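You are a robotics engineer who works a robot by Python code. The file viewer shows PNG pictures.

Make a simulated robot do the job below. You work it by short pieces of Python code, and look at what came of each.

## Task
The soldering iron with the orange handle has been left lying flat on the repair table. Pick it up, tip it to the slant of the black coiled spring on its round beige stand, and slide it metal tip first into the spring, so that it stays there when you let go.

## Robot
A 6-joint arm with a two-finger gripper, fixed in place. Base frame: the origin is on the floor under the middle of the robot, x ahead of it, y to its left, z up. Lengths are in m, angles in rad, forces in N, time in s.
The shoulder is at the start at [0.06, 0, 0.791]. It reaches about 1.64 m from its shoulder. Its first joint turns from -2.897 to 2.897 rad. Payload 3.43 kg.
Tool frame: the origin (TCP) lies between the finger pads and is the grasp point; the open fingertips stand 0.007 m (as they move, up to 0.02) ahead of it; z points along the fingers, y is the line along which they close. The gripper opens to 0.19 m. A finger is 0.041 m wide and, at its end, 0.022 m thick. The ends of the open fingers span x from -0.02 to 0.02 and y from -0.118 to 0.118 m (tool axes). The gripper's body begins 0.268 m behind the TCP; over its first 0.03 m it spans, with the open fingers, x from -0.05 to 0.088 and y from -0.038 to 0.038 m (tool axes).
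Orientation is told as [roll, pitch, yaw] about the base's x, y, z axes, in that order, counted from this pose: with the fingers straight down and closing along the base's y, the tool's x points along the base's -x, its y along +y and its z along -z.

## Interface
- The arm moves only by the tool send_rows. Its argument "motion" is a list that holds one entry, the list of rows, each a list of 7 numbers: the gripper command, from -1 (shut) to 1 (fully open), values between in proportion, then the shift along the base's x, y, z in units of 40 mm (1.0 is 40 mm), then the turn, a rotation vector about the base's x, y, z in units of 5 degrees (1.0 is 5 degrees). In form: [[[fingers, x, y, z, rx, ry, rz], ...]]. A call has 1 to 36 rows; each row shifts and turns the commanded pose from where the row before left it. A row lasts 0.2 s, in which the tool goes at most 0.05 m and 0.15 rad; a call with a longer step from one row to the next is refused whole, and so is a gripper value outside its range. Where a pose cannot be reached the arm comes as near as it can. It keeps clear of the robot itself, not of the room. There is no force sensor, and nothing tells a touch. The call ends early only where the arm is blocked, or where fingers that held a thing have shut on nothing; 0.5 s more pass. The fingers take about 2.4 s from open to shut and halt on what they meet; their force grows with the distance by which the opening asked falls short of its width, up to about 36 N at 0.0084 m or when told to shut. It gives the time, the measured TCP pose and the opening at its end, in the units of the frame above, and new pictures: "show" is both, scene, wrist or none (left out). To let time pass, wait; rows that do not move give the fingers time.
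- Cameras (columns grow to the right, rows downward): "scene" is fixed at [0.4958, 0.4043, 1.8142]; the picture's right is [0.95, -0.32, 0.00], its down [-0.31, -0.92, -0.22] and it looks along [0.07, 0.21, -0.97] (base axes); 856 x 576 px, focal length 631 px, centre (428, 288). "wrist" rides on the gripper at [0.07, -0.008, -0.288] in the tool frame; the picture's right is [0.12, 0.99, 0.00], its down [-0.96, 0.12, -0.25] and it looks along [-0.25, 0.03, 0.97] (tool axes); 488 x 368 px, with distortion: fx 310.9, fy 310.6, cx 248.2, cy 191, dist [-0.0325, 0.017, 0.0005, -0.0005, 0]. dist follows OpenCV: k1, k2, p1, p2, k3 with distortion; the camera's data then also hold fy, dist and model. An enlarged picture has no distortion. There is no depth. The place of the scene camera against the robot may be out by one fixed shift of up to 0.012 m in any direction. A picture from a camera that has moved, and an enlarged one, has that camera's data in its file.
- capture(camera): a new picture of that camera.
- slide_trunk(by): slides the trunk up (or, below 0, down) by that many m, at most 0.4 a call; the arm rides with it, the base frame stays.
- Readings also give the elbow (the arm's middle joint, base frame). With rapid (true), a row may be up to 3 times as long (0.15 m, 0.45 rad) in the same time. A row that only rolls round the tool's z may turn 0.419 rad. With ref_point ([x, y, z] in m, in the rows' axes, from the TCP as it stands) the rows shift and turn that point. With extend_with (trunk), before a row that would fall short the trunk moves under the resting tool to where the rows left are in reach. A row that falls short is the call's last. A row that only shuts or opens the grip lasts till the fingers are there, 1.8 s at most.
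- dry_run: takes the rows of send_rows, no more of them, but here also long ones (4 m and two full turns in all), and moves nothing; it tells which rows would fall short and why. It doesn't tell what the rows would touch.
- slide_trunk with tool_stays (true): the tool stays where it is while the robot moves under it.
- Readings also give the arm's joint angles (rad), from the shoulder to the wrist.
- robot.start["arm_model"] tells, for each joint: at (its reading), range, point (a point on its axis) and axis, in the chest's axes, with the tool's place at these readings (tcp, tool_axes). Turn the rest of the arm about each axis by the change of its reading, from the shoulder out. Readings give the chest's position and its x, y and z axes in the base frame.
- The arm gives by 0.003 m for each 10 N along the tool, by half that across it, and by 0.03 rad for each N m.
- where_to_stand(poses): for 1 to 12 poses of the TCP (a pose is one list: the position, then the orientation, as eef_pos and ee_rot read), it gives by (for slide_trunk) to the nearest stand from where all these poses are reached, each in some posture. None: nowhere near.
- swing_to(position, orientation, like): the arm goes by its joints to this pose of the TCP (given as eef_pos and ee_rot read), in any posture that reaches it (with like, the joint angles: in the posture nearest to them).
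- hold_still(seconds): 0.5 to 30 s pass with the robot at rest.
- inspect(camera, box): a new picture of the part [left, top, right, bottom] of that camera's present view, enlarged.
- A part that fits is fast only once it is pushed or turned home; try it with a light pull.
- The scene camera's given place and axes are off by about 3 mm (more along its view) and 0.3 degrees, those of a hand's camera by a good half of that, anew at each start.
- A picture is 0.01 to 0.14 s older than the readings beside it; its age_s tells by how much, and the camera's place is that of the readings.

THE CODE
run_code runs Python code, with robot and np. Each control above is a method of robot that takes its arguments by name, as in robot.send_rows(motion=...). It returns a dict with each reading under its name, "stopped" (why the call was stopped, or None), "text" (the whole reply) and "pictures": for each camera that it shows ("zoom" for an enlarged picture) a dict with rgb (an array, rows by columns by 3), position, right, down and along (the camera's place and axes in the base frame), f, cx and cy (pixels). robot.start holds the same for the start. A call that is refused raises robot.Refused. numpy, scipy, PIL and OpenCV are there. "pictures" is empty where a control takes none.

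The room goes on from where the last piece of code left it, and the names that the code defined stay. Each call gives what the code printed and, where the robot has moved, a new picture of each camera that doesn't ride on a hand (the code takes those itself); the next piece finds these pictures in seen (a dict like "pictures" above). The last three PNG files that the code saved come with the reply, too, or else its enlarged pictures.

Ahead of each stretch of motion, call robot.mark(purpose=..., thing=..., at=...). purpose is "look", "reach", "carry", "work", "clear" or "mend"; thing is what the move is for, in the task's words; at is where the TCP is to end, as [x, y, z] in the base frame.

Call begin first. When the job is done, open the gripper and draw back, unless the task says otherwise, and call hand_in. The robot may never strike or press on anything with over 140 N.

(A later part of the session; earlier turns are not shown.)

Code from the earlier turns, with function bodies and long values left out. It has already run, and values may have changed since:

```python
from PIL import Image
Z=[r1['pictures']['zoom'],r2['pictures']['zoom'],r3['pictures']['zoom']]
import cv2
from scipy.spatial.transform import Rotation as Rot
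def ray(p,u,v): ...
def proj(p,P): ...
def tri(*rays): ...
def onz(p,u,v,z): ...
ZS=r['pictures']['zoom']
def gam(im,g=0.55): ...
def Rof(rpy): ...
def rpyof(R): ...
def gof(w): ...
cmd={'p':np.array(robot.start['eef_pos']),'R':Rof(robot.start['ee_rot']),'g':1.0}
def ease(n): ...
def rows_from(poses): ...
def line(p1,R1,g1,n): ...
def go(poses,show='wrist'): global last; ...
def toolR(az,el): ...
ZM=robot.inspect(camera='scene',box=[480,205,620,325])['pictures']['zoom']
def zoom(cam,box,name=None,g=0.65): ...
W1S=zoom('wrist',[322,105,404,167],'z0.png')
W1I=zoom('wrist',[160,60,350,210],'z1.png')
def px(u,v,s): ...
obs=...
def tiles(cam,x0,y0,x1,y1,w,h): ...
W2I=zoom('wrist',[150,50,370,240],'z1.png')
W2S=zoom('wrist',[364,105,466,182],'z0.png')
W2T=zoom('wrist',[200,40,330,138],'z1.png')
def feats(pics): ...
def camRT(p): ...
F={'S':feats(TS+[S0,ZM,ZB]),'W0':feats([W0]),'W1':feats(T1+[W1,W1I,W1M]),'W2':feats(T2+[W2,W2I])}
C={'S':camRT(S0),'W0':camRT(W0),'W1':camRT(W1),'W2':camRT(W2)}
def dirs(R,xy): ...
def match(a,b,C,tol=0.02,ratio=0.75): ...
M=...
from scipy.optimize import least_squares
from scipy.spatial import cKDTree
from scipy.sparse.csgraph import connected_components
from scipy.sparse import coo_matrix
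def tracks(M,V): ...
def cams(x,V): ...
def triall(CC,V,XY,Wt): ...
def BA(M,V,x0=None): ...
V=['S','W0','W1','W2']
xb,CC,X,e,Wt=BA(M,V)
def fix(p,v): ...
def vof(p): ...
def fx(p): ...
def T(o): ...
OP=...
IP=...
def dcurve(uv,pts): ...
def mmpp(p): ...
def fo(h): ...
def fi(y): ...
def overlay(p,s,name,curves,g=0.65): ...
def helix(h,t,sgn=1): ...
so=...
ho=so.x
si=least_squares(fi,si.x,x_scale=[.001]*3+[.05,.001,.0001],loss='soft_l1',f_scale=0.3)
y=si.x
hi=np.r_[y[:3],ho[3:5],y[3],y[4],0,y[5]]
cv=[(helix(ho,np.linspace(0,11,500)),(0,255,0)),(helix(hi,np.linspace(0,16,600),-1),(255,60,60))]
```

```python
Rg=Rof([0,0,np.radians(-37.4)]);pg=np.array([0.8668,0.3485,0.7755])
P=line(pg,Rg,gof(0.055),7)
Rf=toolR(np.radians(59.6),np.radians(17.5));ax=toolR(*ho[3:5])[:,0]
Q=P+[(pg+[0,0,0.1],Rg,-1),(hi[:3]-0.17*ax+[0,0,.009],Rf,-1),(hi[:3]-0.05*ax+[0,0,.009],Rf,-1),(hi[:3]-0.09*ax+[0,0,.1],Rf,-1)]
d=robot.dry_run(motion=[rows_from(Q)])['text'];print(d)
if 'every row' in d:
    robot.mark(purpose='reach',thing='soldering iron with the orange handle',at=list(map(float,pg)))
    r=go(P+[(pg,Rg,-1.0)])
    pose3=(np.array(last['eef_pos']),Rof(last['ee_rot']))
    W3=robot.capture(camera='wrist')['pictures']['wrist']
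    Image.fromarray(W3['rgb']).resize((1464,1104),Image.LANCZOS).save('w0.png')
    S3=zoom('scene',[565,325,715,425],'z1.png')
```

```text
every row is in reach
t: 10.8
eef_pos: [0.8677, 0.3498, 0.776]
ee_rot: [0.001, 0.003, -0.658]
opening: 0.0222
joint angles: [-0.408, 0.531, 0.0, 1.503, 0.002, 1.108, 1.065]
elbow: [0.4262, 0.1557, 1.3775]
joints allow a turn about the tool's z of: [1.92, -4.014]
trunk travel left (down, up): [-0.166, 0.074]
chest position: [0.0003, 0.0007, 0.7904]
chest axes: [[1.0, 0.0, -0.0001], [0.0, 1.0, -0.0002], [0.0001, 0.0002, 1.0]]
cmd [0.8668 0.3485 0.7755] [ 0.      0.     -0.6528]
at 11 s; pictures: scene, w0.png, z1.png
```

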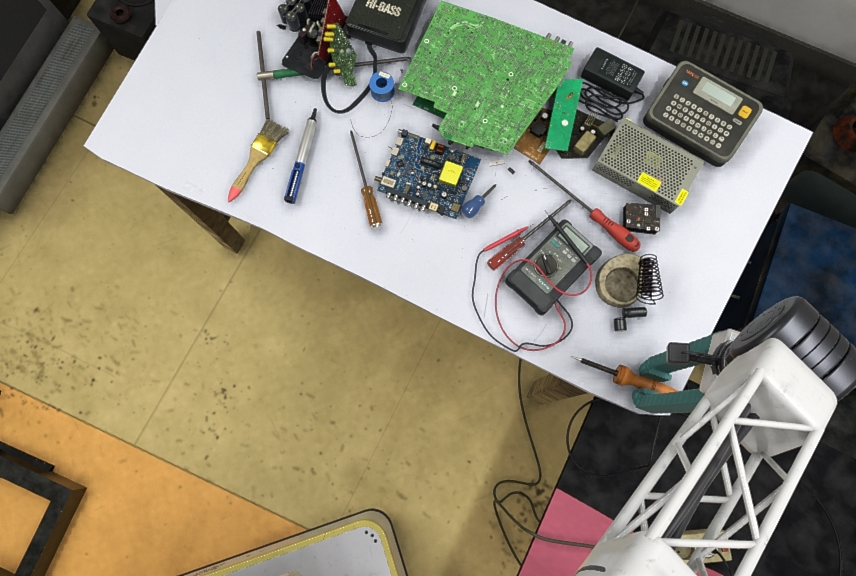

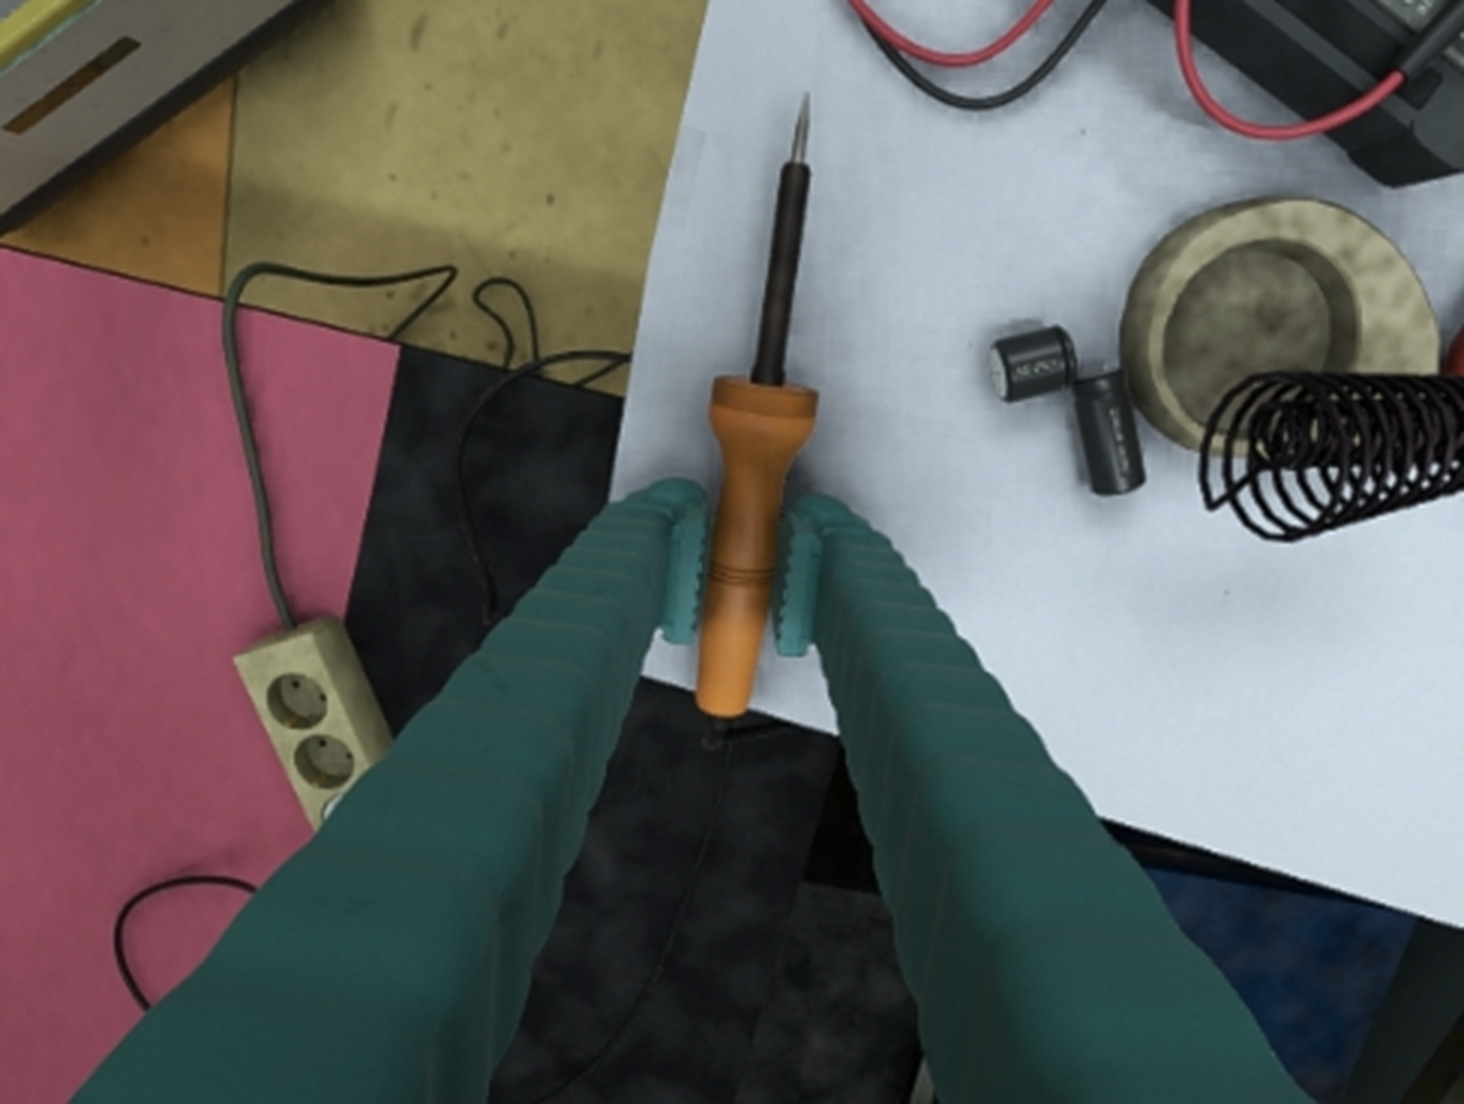

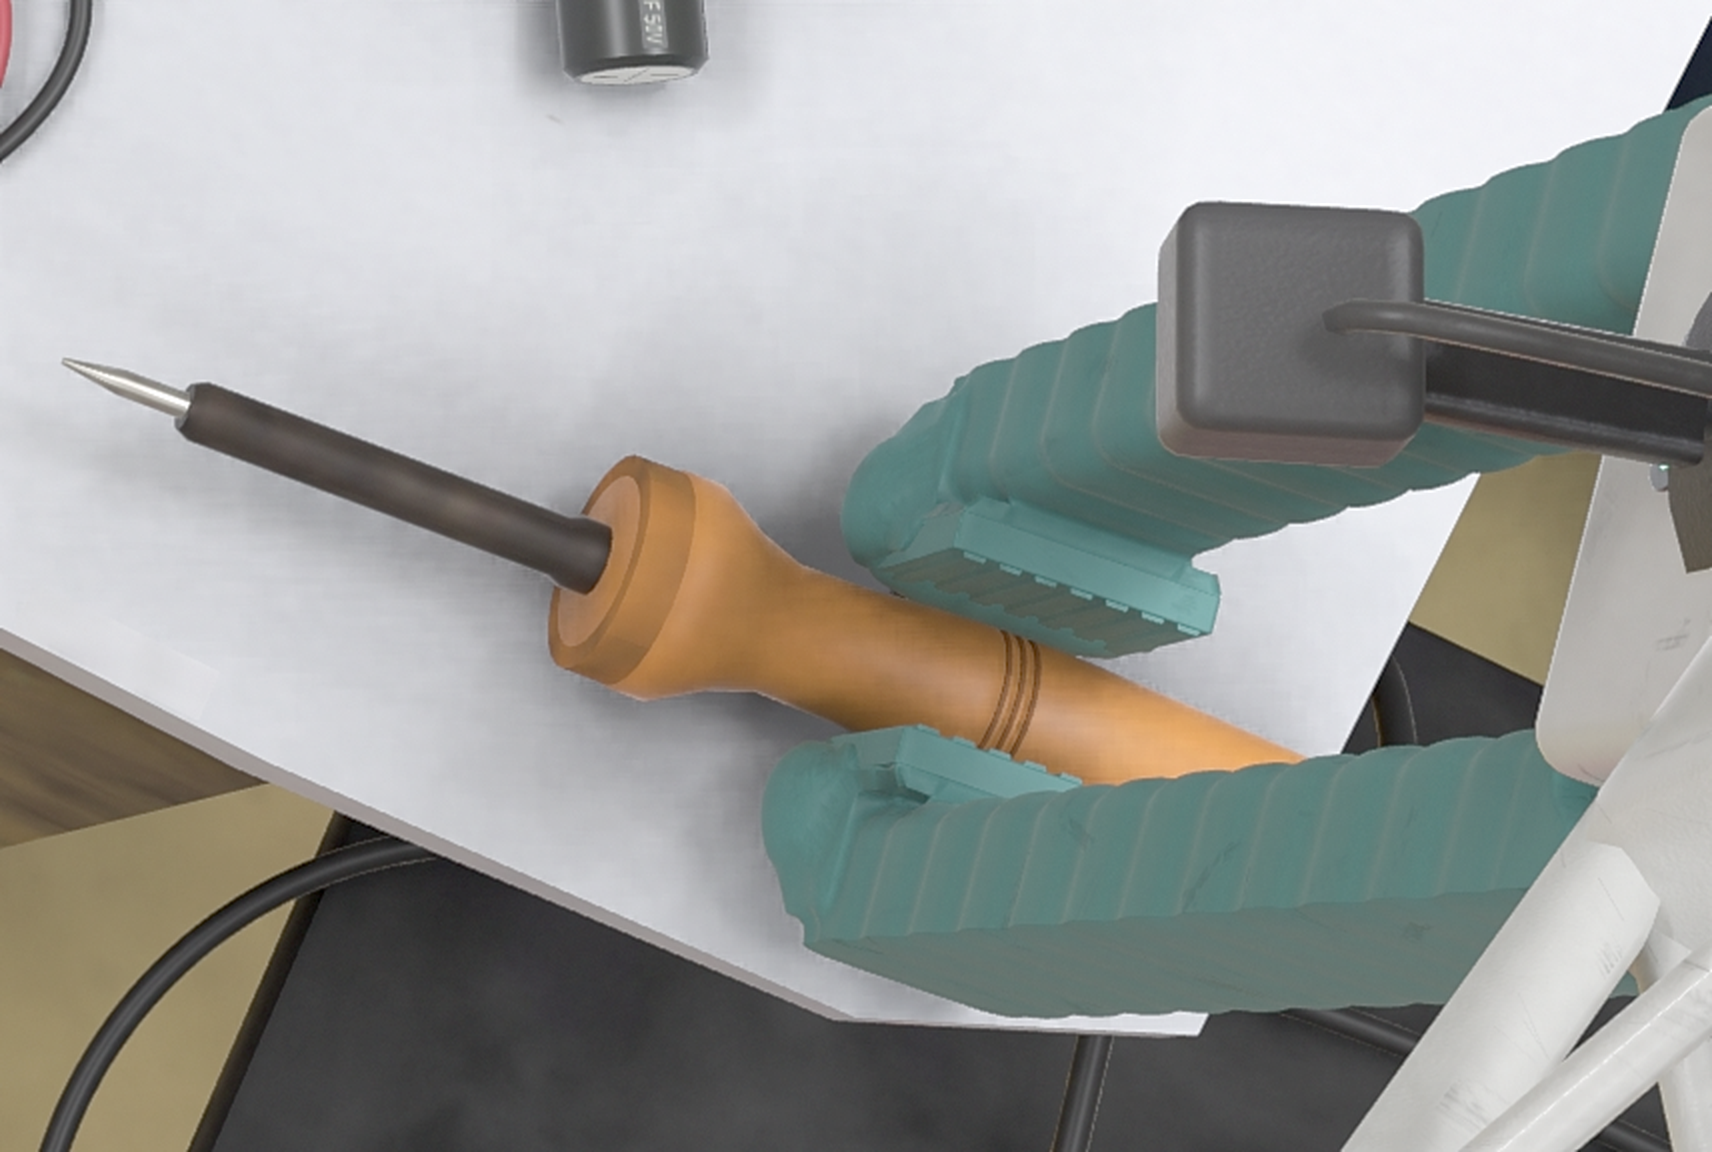

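```python
TIPBOX=[205,22,325,142]
W3T=zoom('wrist',TIPBOX,'z0.png')
W3S=zoom('wrist',[388,112,488,188])
T3=tiles('wrist',280,0,488,220,108,82)
def addview(name,base,pics,others):
    global xb,CC,M
    F[name]=feats(pics);C[name]=camRT(base)
    if name not in V: V.append(name)
    M=[m for m in M if name not in m[:2]]
    for b in others:
        m=[a for a in match(name,b,C) if a[6][1]>0.455 and keep(a[6])];print(name,b,len(m));M+=m
    xb,CC,X,e,Wt=BA(M,V,xb)
keep=lambda X:True
addview('W3',W3,T3+[W3],['S','W1','W2'])
def refit():
    global so,ho,si,hi,cv
    so=least_squares(fo,ho,x_scale=[.001]*3+[.02,.02,.05,.001,.0001,.0001,.0001,.0001],loss='soft_l1',f_scale=0.3);ho=so.x
    print('outer',ho[:3],np.degrees(ho[3:6]),ho[6:]*1000,np.std(so.fun))
    si=least_squares(fi,si.x,x_scale=[.001]*3+[.05,.001,.0001],loss='soft_l1',f_scale=0.3);y=si.x;hi=np.r_[y[:3],ho[3:5],y[3],y[4],0,y[5]]
    print('inner',hi[:3],hi[6:]*1000,np.std(si.fun))
    cv=[(helix(ho,np.linspace(0,11,500)),(0,255,0)),(helix(hi,np.linspace(0,16,600),-1),(255,60,60))]
refit()
overlay(W3S,3,'z1.png',cv,0.5)
```

```text
W3 S 71
W3 W1 193
W3 W2 440
856 tracks; multi 177 median 0.3664042145669081
[[ 1.2286 -2.0379  2.3494  0.8784 -1.4997  0.1948]
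 [ 0.8914  1.4392 -1.074  -2.7503 -9.911   9.7746]
 [-0.3215  0.0183 -0.3154 -0.0249 -0.064  -0.0461]
 [-0.1169  0.2511 -0.0433  0.0798 -0.1128  0.3141]
 [ 0.2312  0.0622  0.1992  0.0549  0.4232 -0.7662]
 [ 0.0434 -0.2387 -0.2846 -0.103  -0.2214  0.4738]]
sd [[1.7329 1.8949 2.0881 1.839  1.7706 1.9355]
 [1.7953 1.8819 2.0961 2.6829 2.2614 2.3223]]
outer [0.8948 0.48   0.835 ] [59.7974 13.4696 46.3543] [21.1179 -0.7699  6.9163 -0.5133  0.0244] 0.19887206231372134
inner [0.8896 0.4832 0.835 ] [7.9096 0.     4.2279] 0.1708310052025604
at 11 s; pictures: z0.png, z1.png
```

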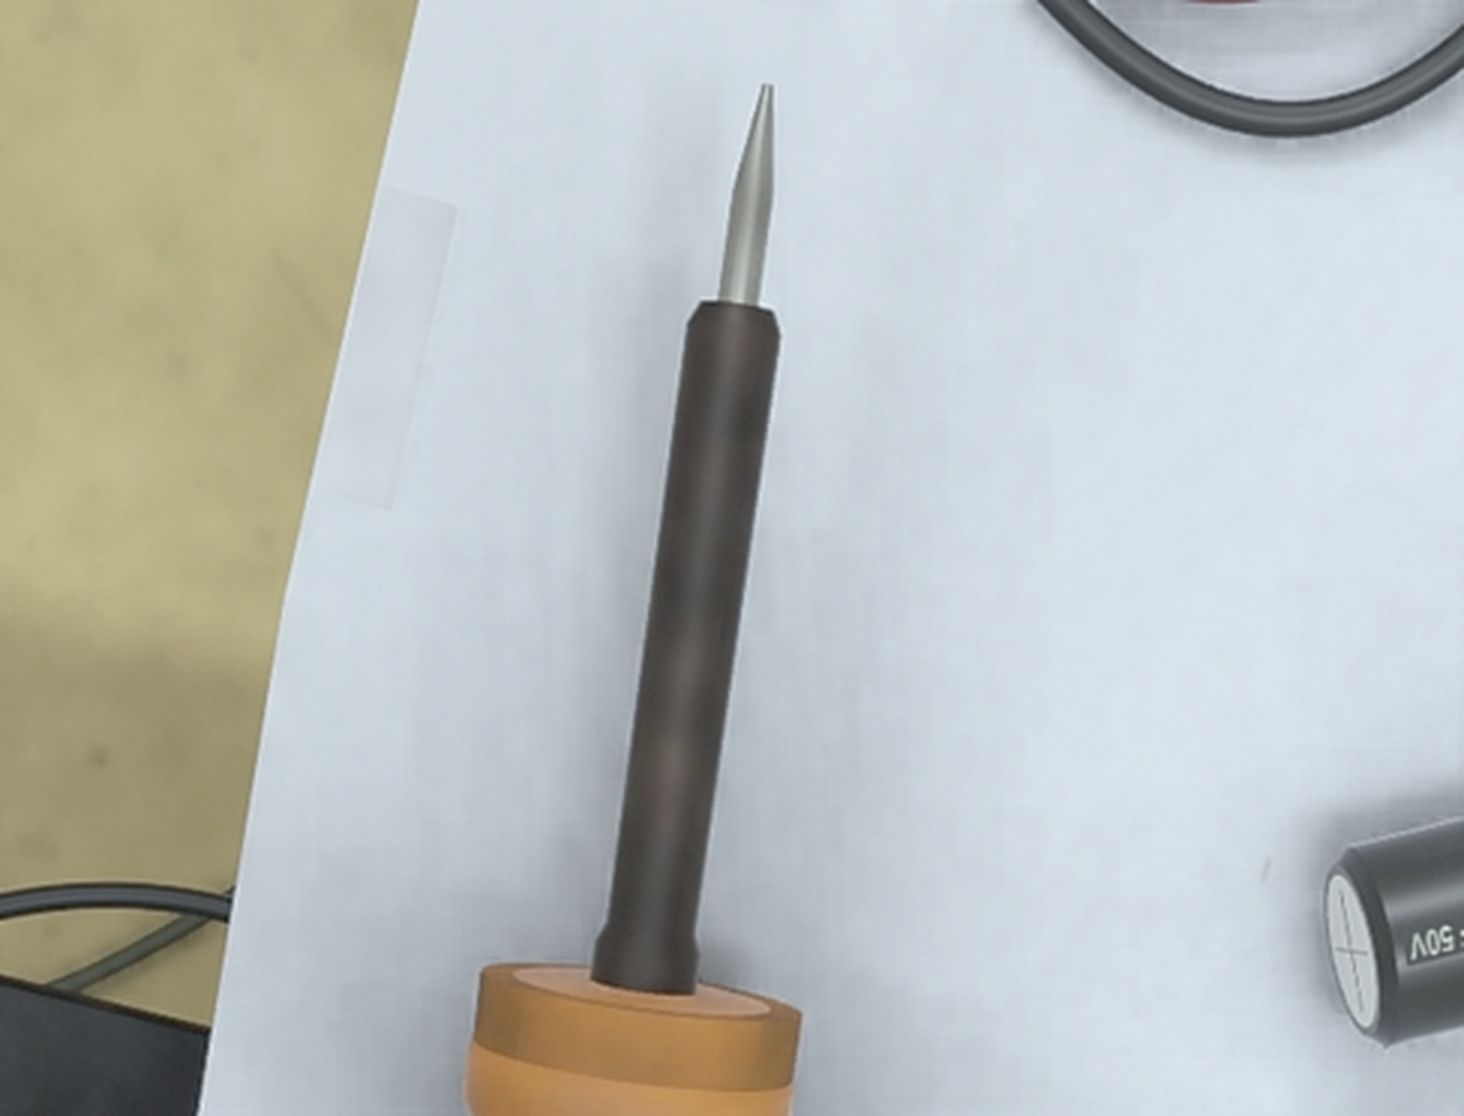

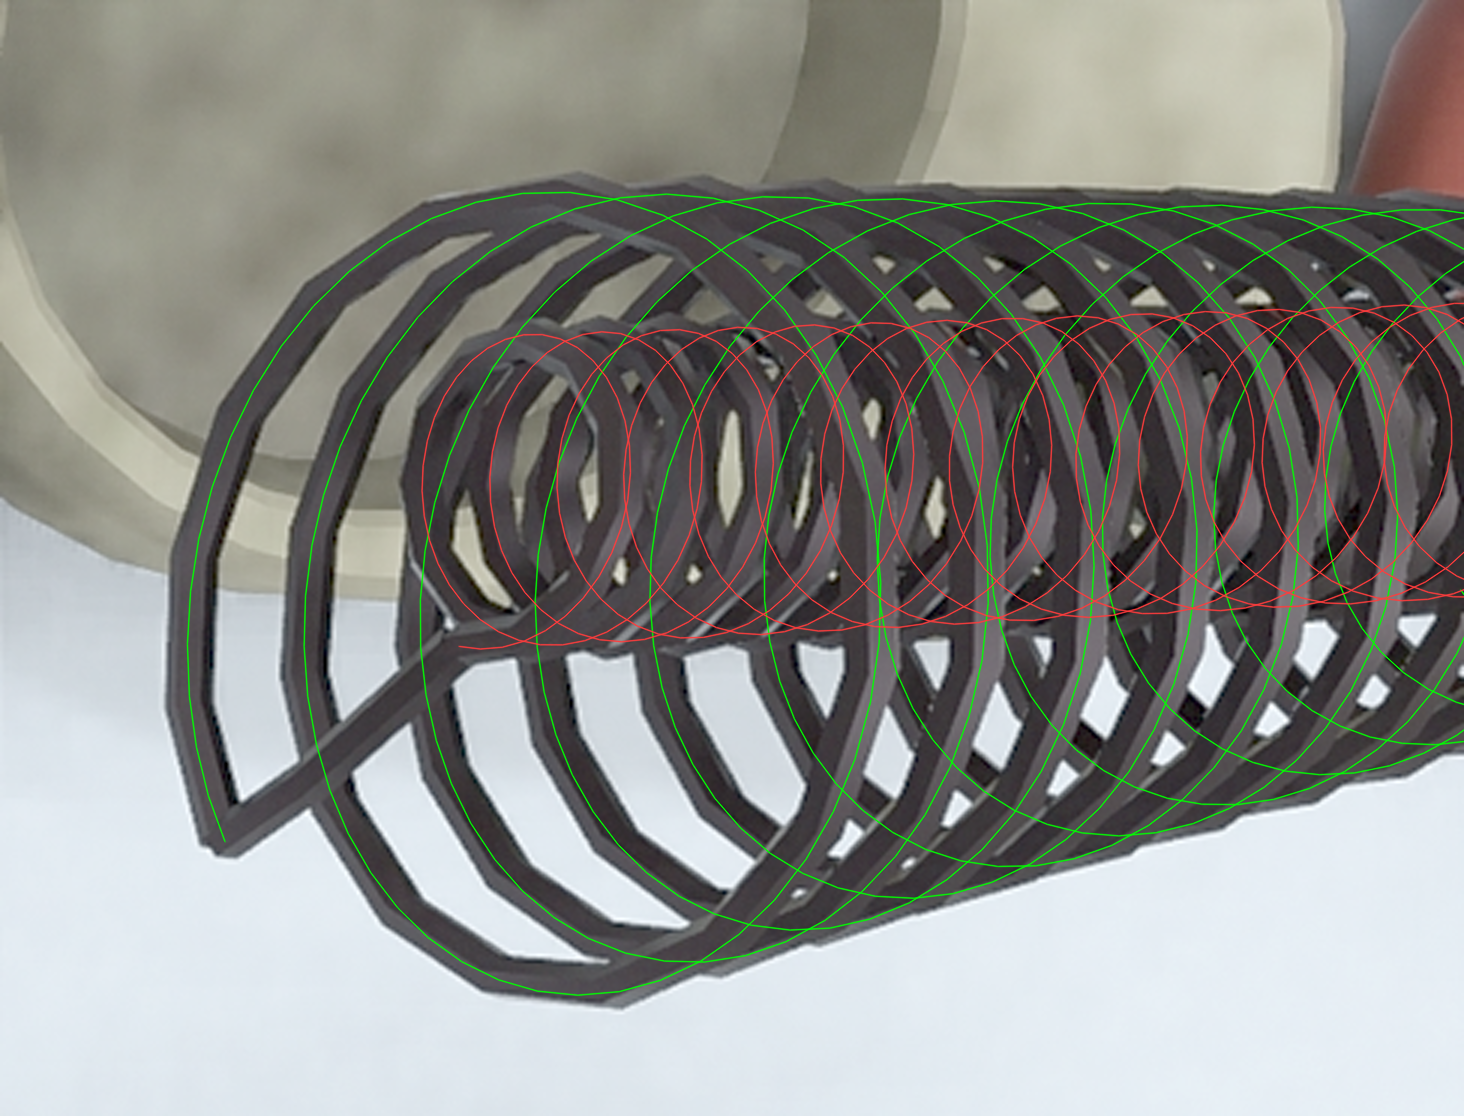

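```python
tip,e1=T([(W3T,768,85,3),(S3,64,361,2)]);col,e2=T([(W3T,643,990,3),(S3,594,560,2)]);sh,e3=T([(W3T,738,304,3),(S3,187,409,2)])
print(tip,e1,col,e2,sh,e3,np.linalg.norm(tip-col))
for k in ['tip','collarC','sp1']: print(k,*T(obs[k]))
tipT=pose3[1].T@(tip-pose3[0]);colT=pose3[1].T@(col-pose3[0]);aT=(tipT-colT)/np.linalg.norm(tipT-colT)
print('in tool',tipT,colT,aT,np.degrees(np.arcsin(aT[1:])))
def target(s,dy=0,dz=0,az=None,el=None):
    # tool pose with the iron's tip s along the inner coil's axis (dy right, dz down)
    B=toolR(AZ if az is None else az,EL if el is None else el)
    y=np.array([0,1,0.]);y=y-aT*(aT@y);y/=np.linalg.norm(y);I=np.array([aT,y,np.cross(aT,y)]).T
    R=B@I.T;return hi[:3]+toolR(AZ,EL)@np.array([s,dy,dz])-R@tipT,R
AZ,EL=np.radians(59.6),np.radians(13.5)
p1,R1=target(-0.02);print(p1,np.degrees(rpyof(R1)))
def sm(t,a,b): 
    u=np.clip((t-a)/(b-a),0,1);return 0.5-0.5*np.cos(np.pi*u)
n=26;P=[];p0,Rs=cmd['p'],cmd['R'];e0,e1=rpyof(Rs),rpyof(R1)
for t in np.linspace(0,1,n+1)[1:]:
    p=p0+(p1-p0)*np.array([sm(t,0.12,0.85)]*2+[sm(t,0,0.55)])
    e=e0+(e1-e0)*np.array([sm(t,0.35,1),sm(t,0.35,1),sm(t,0.15,1)])
    P.append((p,Rof(e),-1.0))
H=helix(ho,np.linspace(0,11,500))
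for p,R,g in P[::2]+P[-1:]:
    tp=p+R@tipT;print(p,tp,p+R@(tipT-0.2*aT),round(np.linalg.norm(H-tp,axis=1).min(),3))
print(robot.dry_run(motion=[rows_from(P)])['text'],np.abs(np.array(rows_from(P))).max(0))
```

```text
[0.7558 0.4363 0.7737] [0.01 0.01] [0.8208 0.3848 0.765 ] [0.08 0.08] [0.7704 0.4244 0.7732] [0.27 0.27] 0.08338195341703145
tip [0.7555 0.4358 0.7734] [0.09 0.14 0.05]
collarC [0.8213 0.385  0.7678] [0.1  0.1  0.01]
sp1 [0.8053 0.5087 0.7503] [0.02 0.   0.02]
in tool [0.1415 0.     0.0027] [ 0.0585 -0.001   0.0112] [ 0.9948  0.0124 -0.101 ] [ 0.709  -5.7967]
[0.8142 0.3511 0.889 ] [  -0.1754  -19.2961 -119.6526]
[0.8668 0.3485 0.7769] [0.7544 0.4344 0.7741] [0.911  0.3116 0.7539] 0.144
[0.8668 0.3485 0.7874] [0.7544 0.4344 0.7846] [0.911  0.3116 0.7644] 0.141
[0.8655 0.3486 0.8064] [0.7539 0.4355 0.8037] [0.9094 0.3113 0.7835] 0.137
[0.8616 0.3488 0.8304] [0.7553 0.4422 0.8276] [0.9031 0.309  0.8074] 0.132
[0.8553 0.3491 0.8547] [0.7602 0.4538 0.852 ] [0.8921 0.3049 0.8318] 0.125
[0.8474 0.3495 0.8747] [0.7696 0.4676 0.8705] [0.8771 0.2999 0.8524] 0.117
[0.8388 0.3499 0.8867] [0.7842 0.4802 0.878 ] [0.8591 0.2951 0.8662] 0.103
[0.8304 0.3503 0.889 ] [0.8031 0.4883 0.8734] [0.8394 0.2916 0.8714] 0.084
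[0.823  0.3507 0.889 ] [0.8239 0.4901 0.865 ] [0.8202 0.2904 0.875 ] 0.061
[0.8176 0.351  0.889 ] [0.8437 0.4862 0.8564] [0.8036 0.2915 0.8788] 0.04
[0.8146 0.3511 0.889 ] [0.8603 0.4788 0.8488] [0.7915 0.294  0.8822] 0.026
[0.8142 0.3511 0.889 ] [0.8728 0.4715 0.8431] [0.7849 0.2967 0.8848] 0.023
[0.8142 0.3511 0.889 ] [0.879  0.467  0.8401] [0.7818 0.2984 0.8862] 0.026
[0.8142 0.3511 0.889 ] [0.8798 0.4664 0.8397] [0.7814 0.2986 0.8864] 0.027
every row is in reach [1.     0.1087 0.0055 0.3102 0.3576 0.0994 1.166 ]
at 11 s; pictures: scene
```

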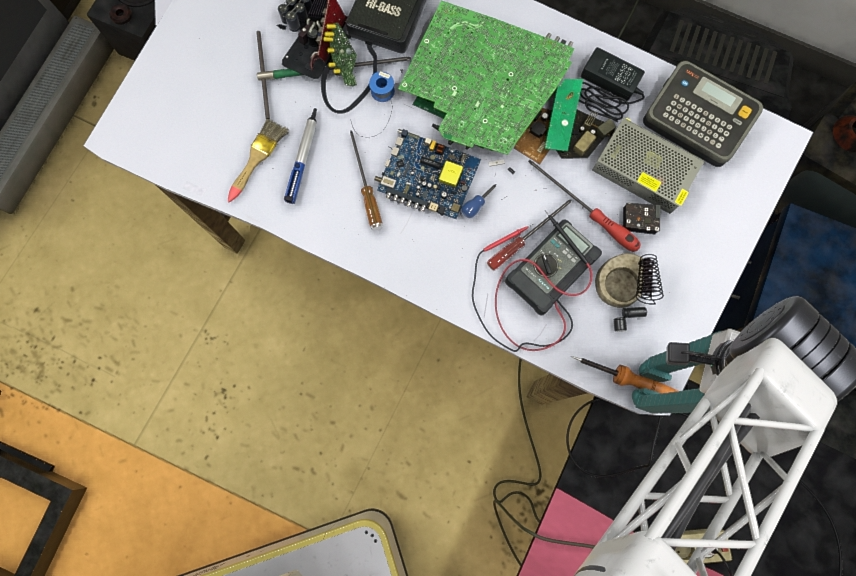

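```python
S3C=zoom('scene',[568,345,648,399],'z0.png',0.9)
W3C=zoom('wrist',[205,115,305,205],'z1.png',0.7)
```

```text
at 11 s; pictures: z0.png, z1.png
```

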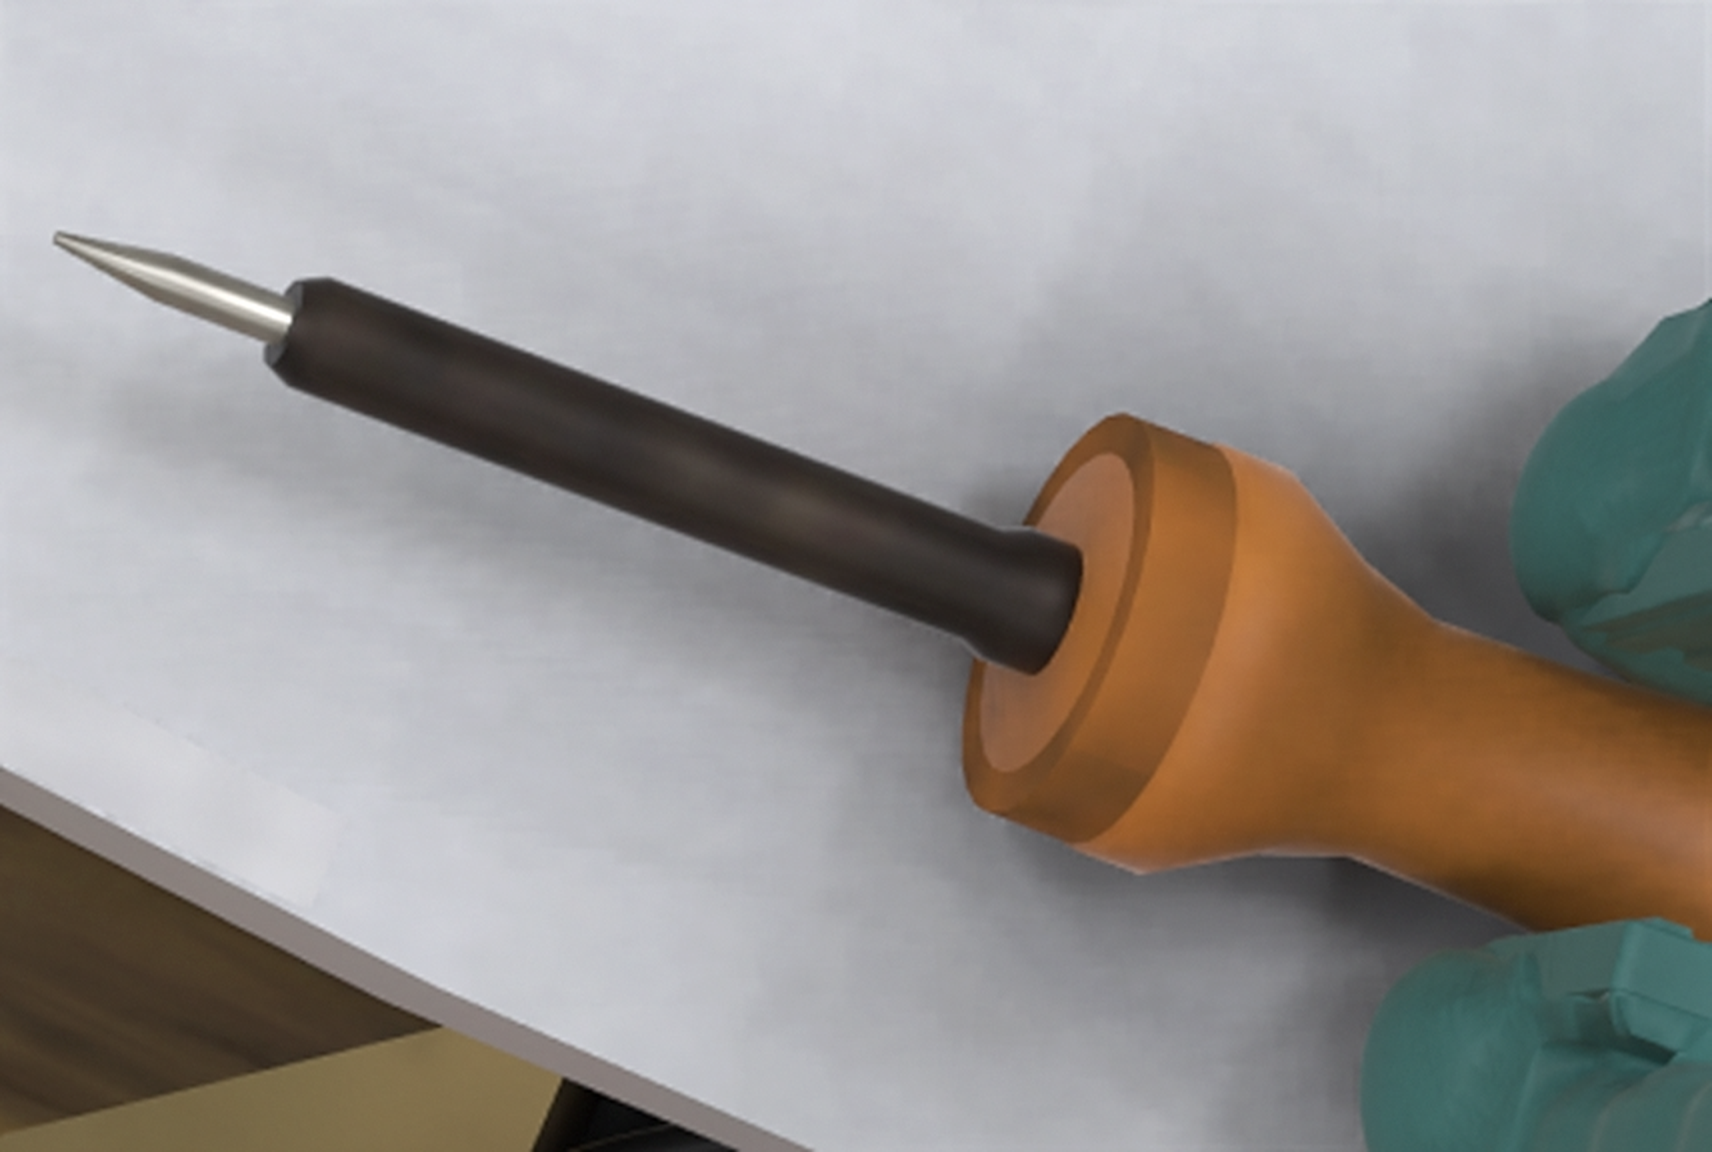

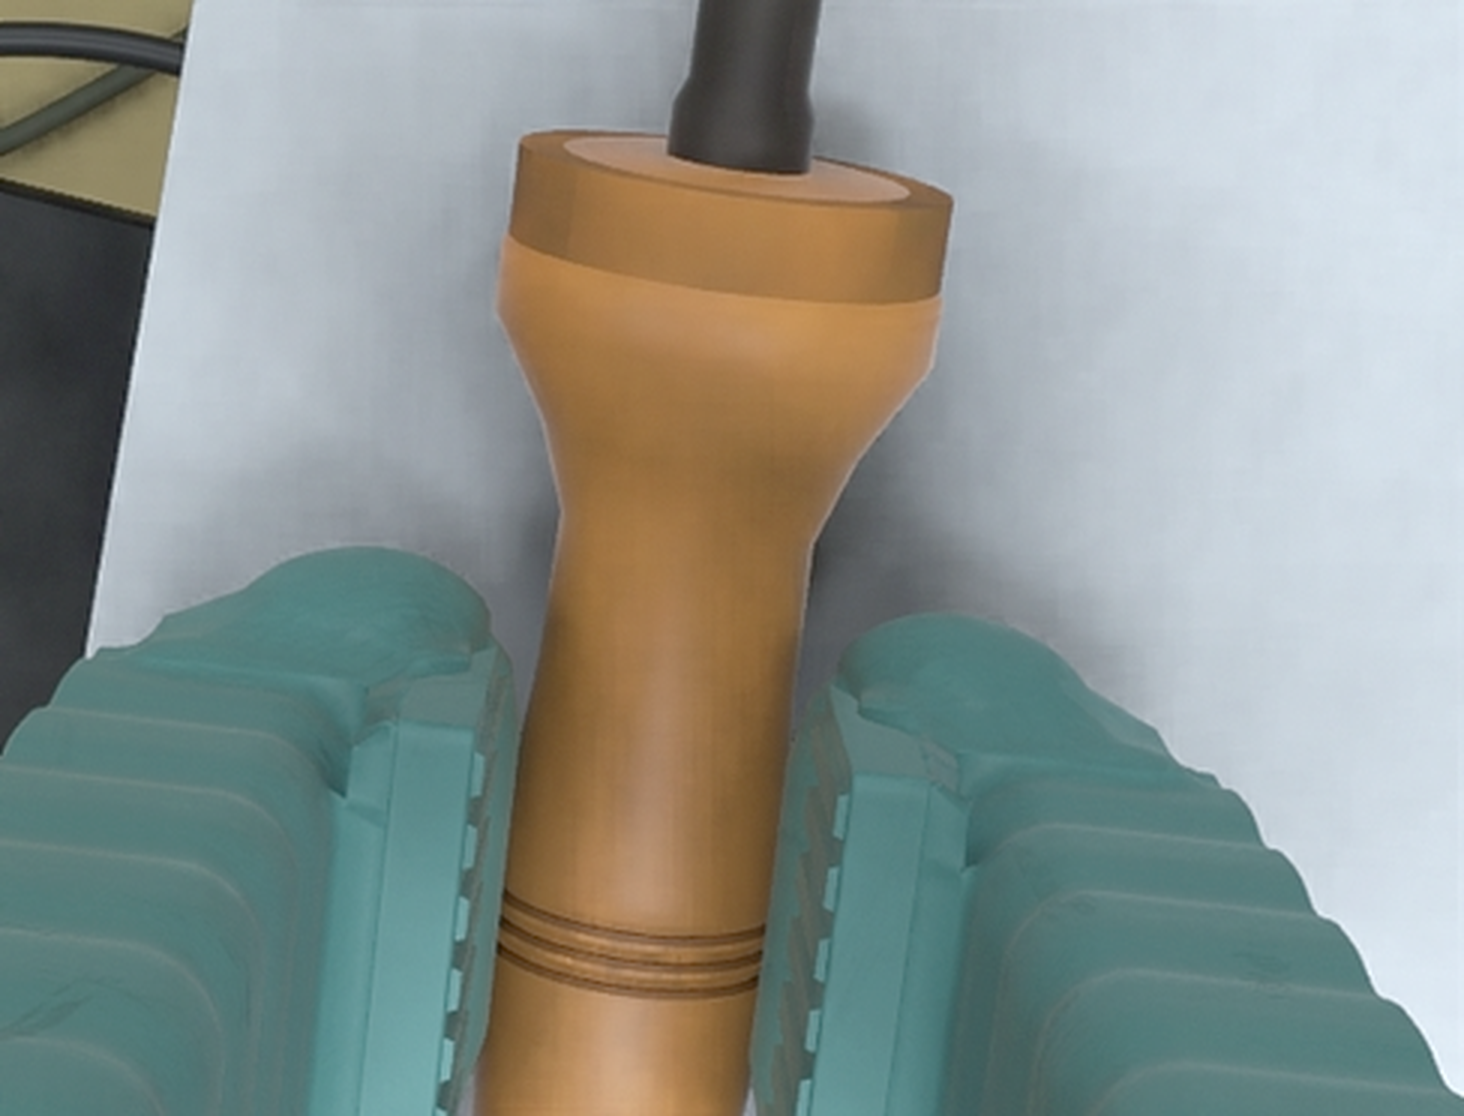

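```python
tip,e1=T([(W3T,768,85,3),(S3C,57,237,2)]);col,e2=T([(W3C,736.5,168.5,3),(S3C,1056.5,612,2)])
print(tip,e1,col,e2,np.linalg.norm(tip-col))
tipT=pose3[1].T@(tip-pose3[0]);colT=pose3[1].T@(col-pose3[0]);aT=(tipT-colT)/np.linalg.norm(tipT-colT)
print('in tool',tipT,colT,aT,np.degrees(np.arcsin(aT[1:])))
assert abs(np.degrees(np.arcsin(aT[2]))+4.3)<1.6
p1,R1=target(-0.02);print(p1,np.degrees(rpyof(R1)))
n=26;P=[];p0,Rs=cmd['p'],cmd['R'];e0,e1=rpyof(Rs),rpyof(R1)
for t in np.linspace(0,1,n+1)[1:]:
    p=p0+(p1-p0)*np.array([sm(t,0.12,0.85)]*2+[sm(t,0,0.55)])
    e=e0+(e1-e0)*np.array([sm(t,0.35,1),sm(t,0.35,1),sm(t,0.15,1)])
    P.append((p,Rof(e),-1.0))
robot.mark(purpose='carry',thing='soldering iron with the orange handle',at=list(map(float,p1)))
r=go(P)
pose4=(np.array(last['eef_pos']),Rof(last['ee_rot']))
W4=robot.capture(camera='wrist')['pictures']['wrist']
Image.fromarray(W4['rgb']).resize((1464,1104),Image.LANCZOS).save('w0.png')
W4T=zoom('wrist',TIPBOX,'z0.png')
S4=zoom('scene',[585,270,725,400],'z1.png')
```

```text
[0.7557 0.4364 0.7735] [0.04 0.04] [0.8208 0.3845 0.7666] [0.05 0.05] 0.08346799315824194
in tool [0.1415 0.0001 0.0029] [ 0.0583 -0.0012  0.0096] [ 0.9967  0.0154 -0.0794] [ 0.8839 -4.5559]
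[0.814  0.3501 0.8863] [  -0.217   -18.0548 -119.4733]
t: 16.3
eef_pos: [0.814, 0.35, 0.8865]
ee_rot: [-0.001, -0.312, -2.088]
opening: 0.0207
joint angles: [-0.513, 0.583, 0.0, 1.225, -0.159, 1.604, 2.618]
elbow: [0.4339, 0.2099, 1.3553]
joints allow a turn about the tool's z of: [0.349, -5.585]
trunk travel left (down, up): [-0.166, 0.074]
chest position: [0.0003, 0.0007, 0.7904]
chest axes: [[1.0, 0.0, -0.0001], [0.0, 1.0, -0.0002], [0.0001, 0.0002, 1.0]]
cmd [0.814  0.3501 0.8863] [-0.0038 -0.3151 -2.0852]
at 16 s; pictures: scene, w0.png, z0.png, z1.png
```

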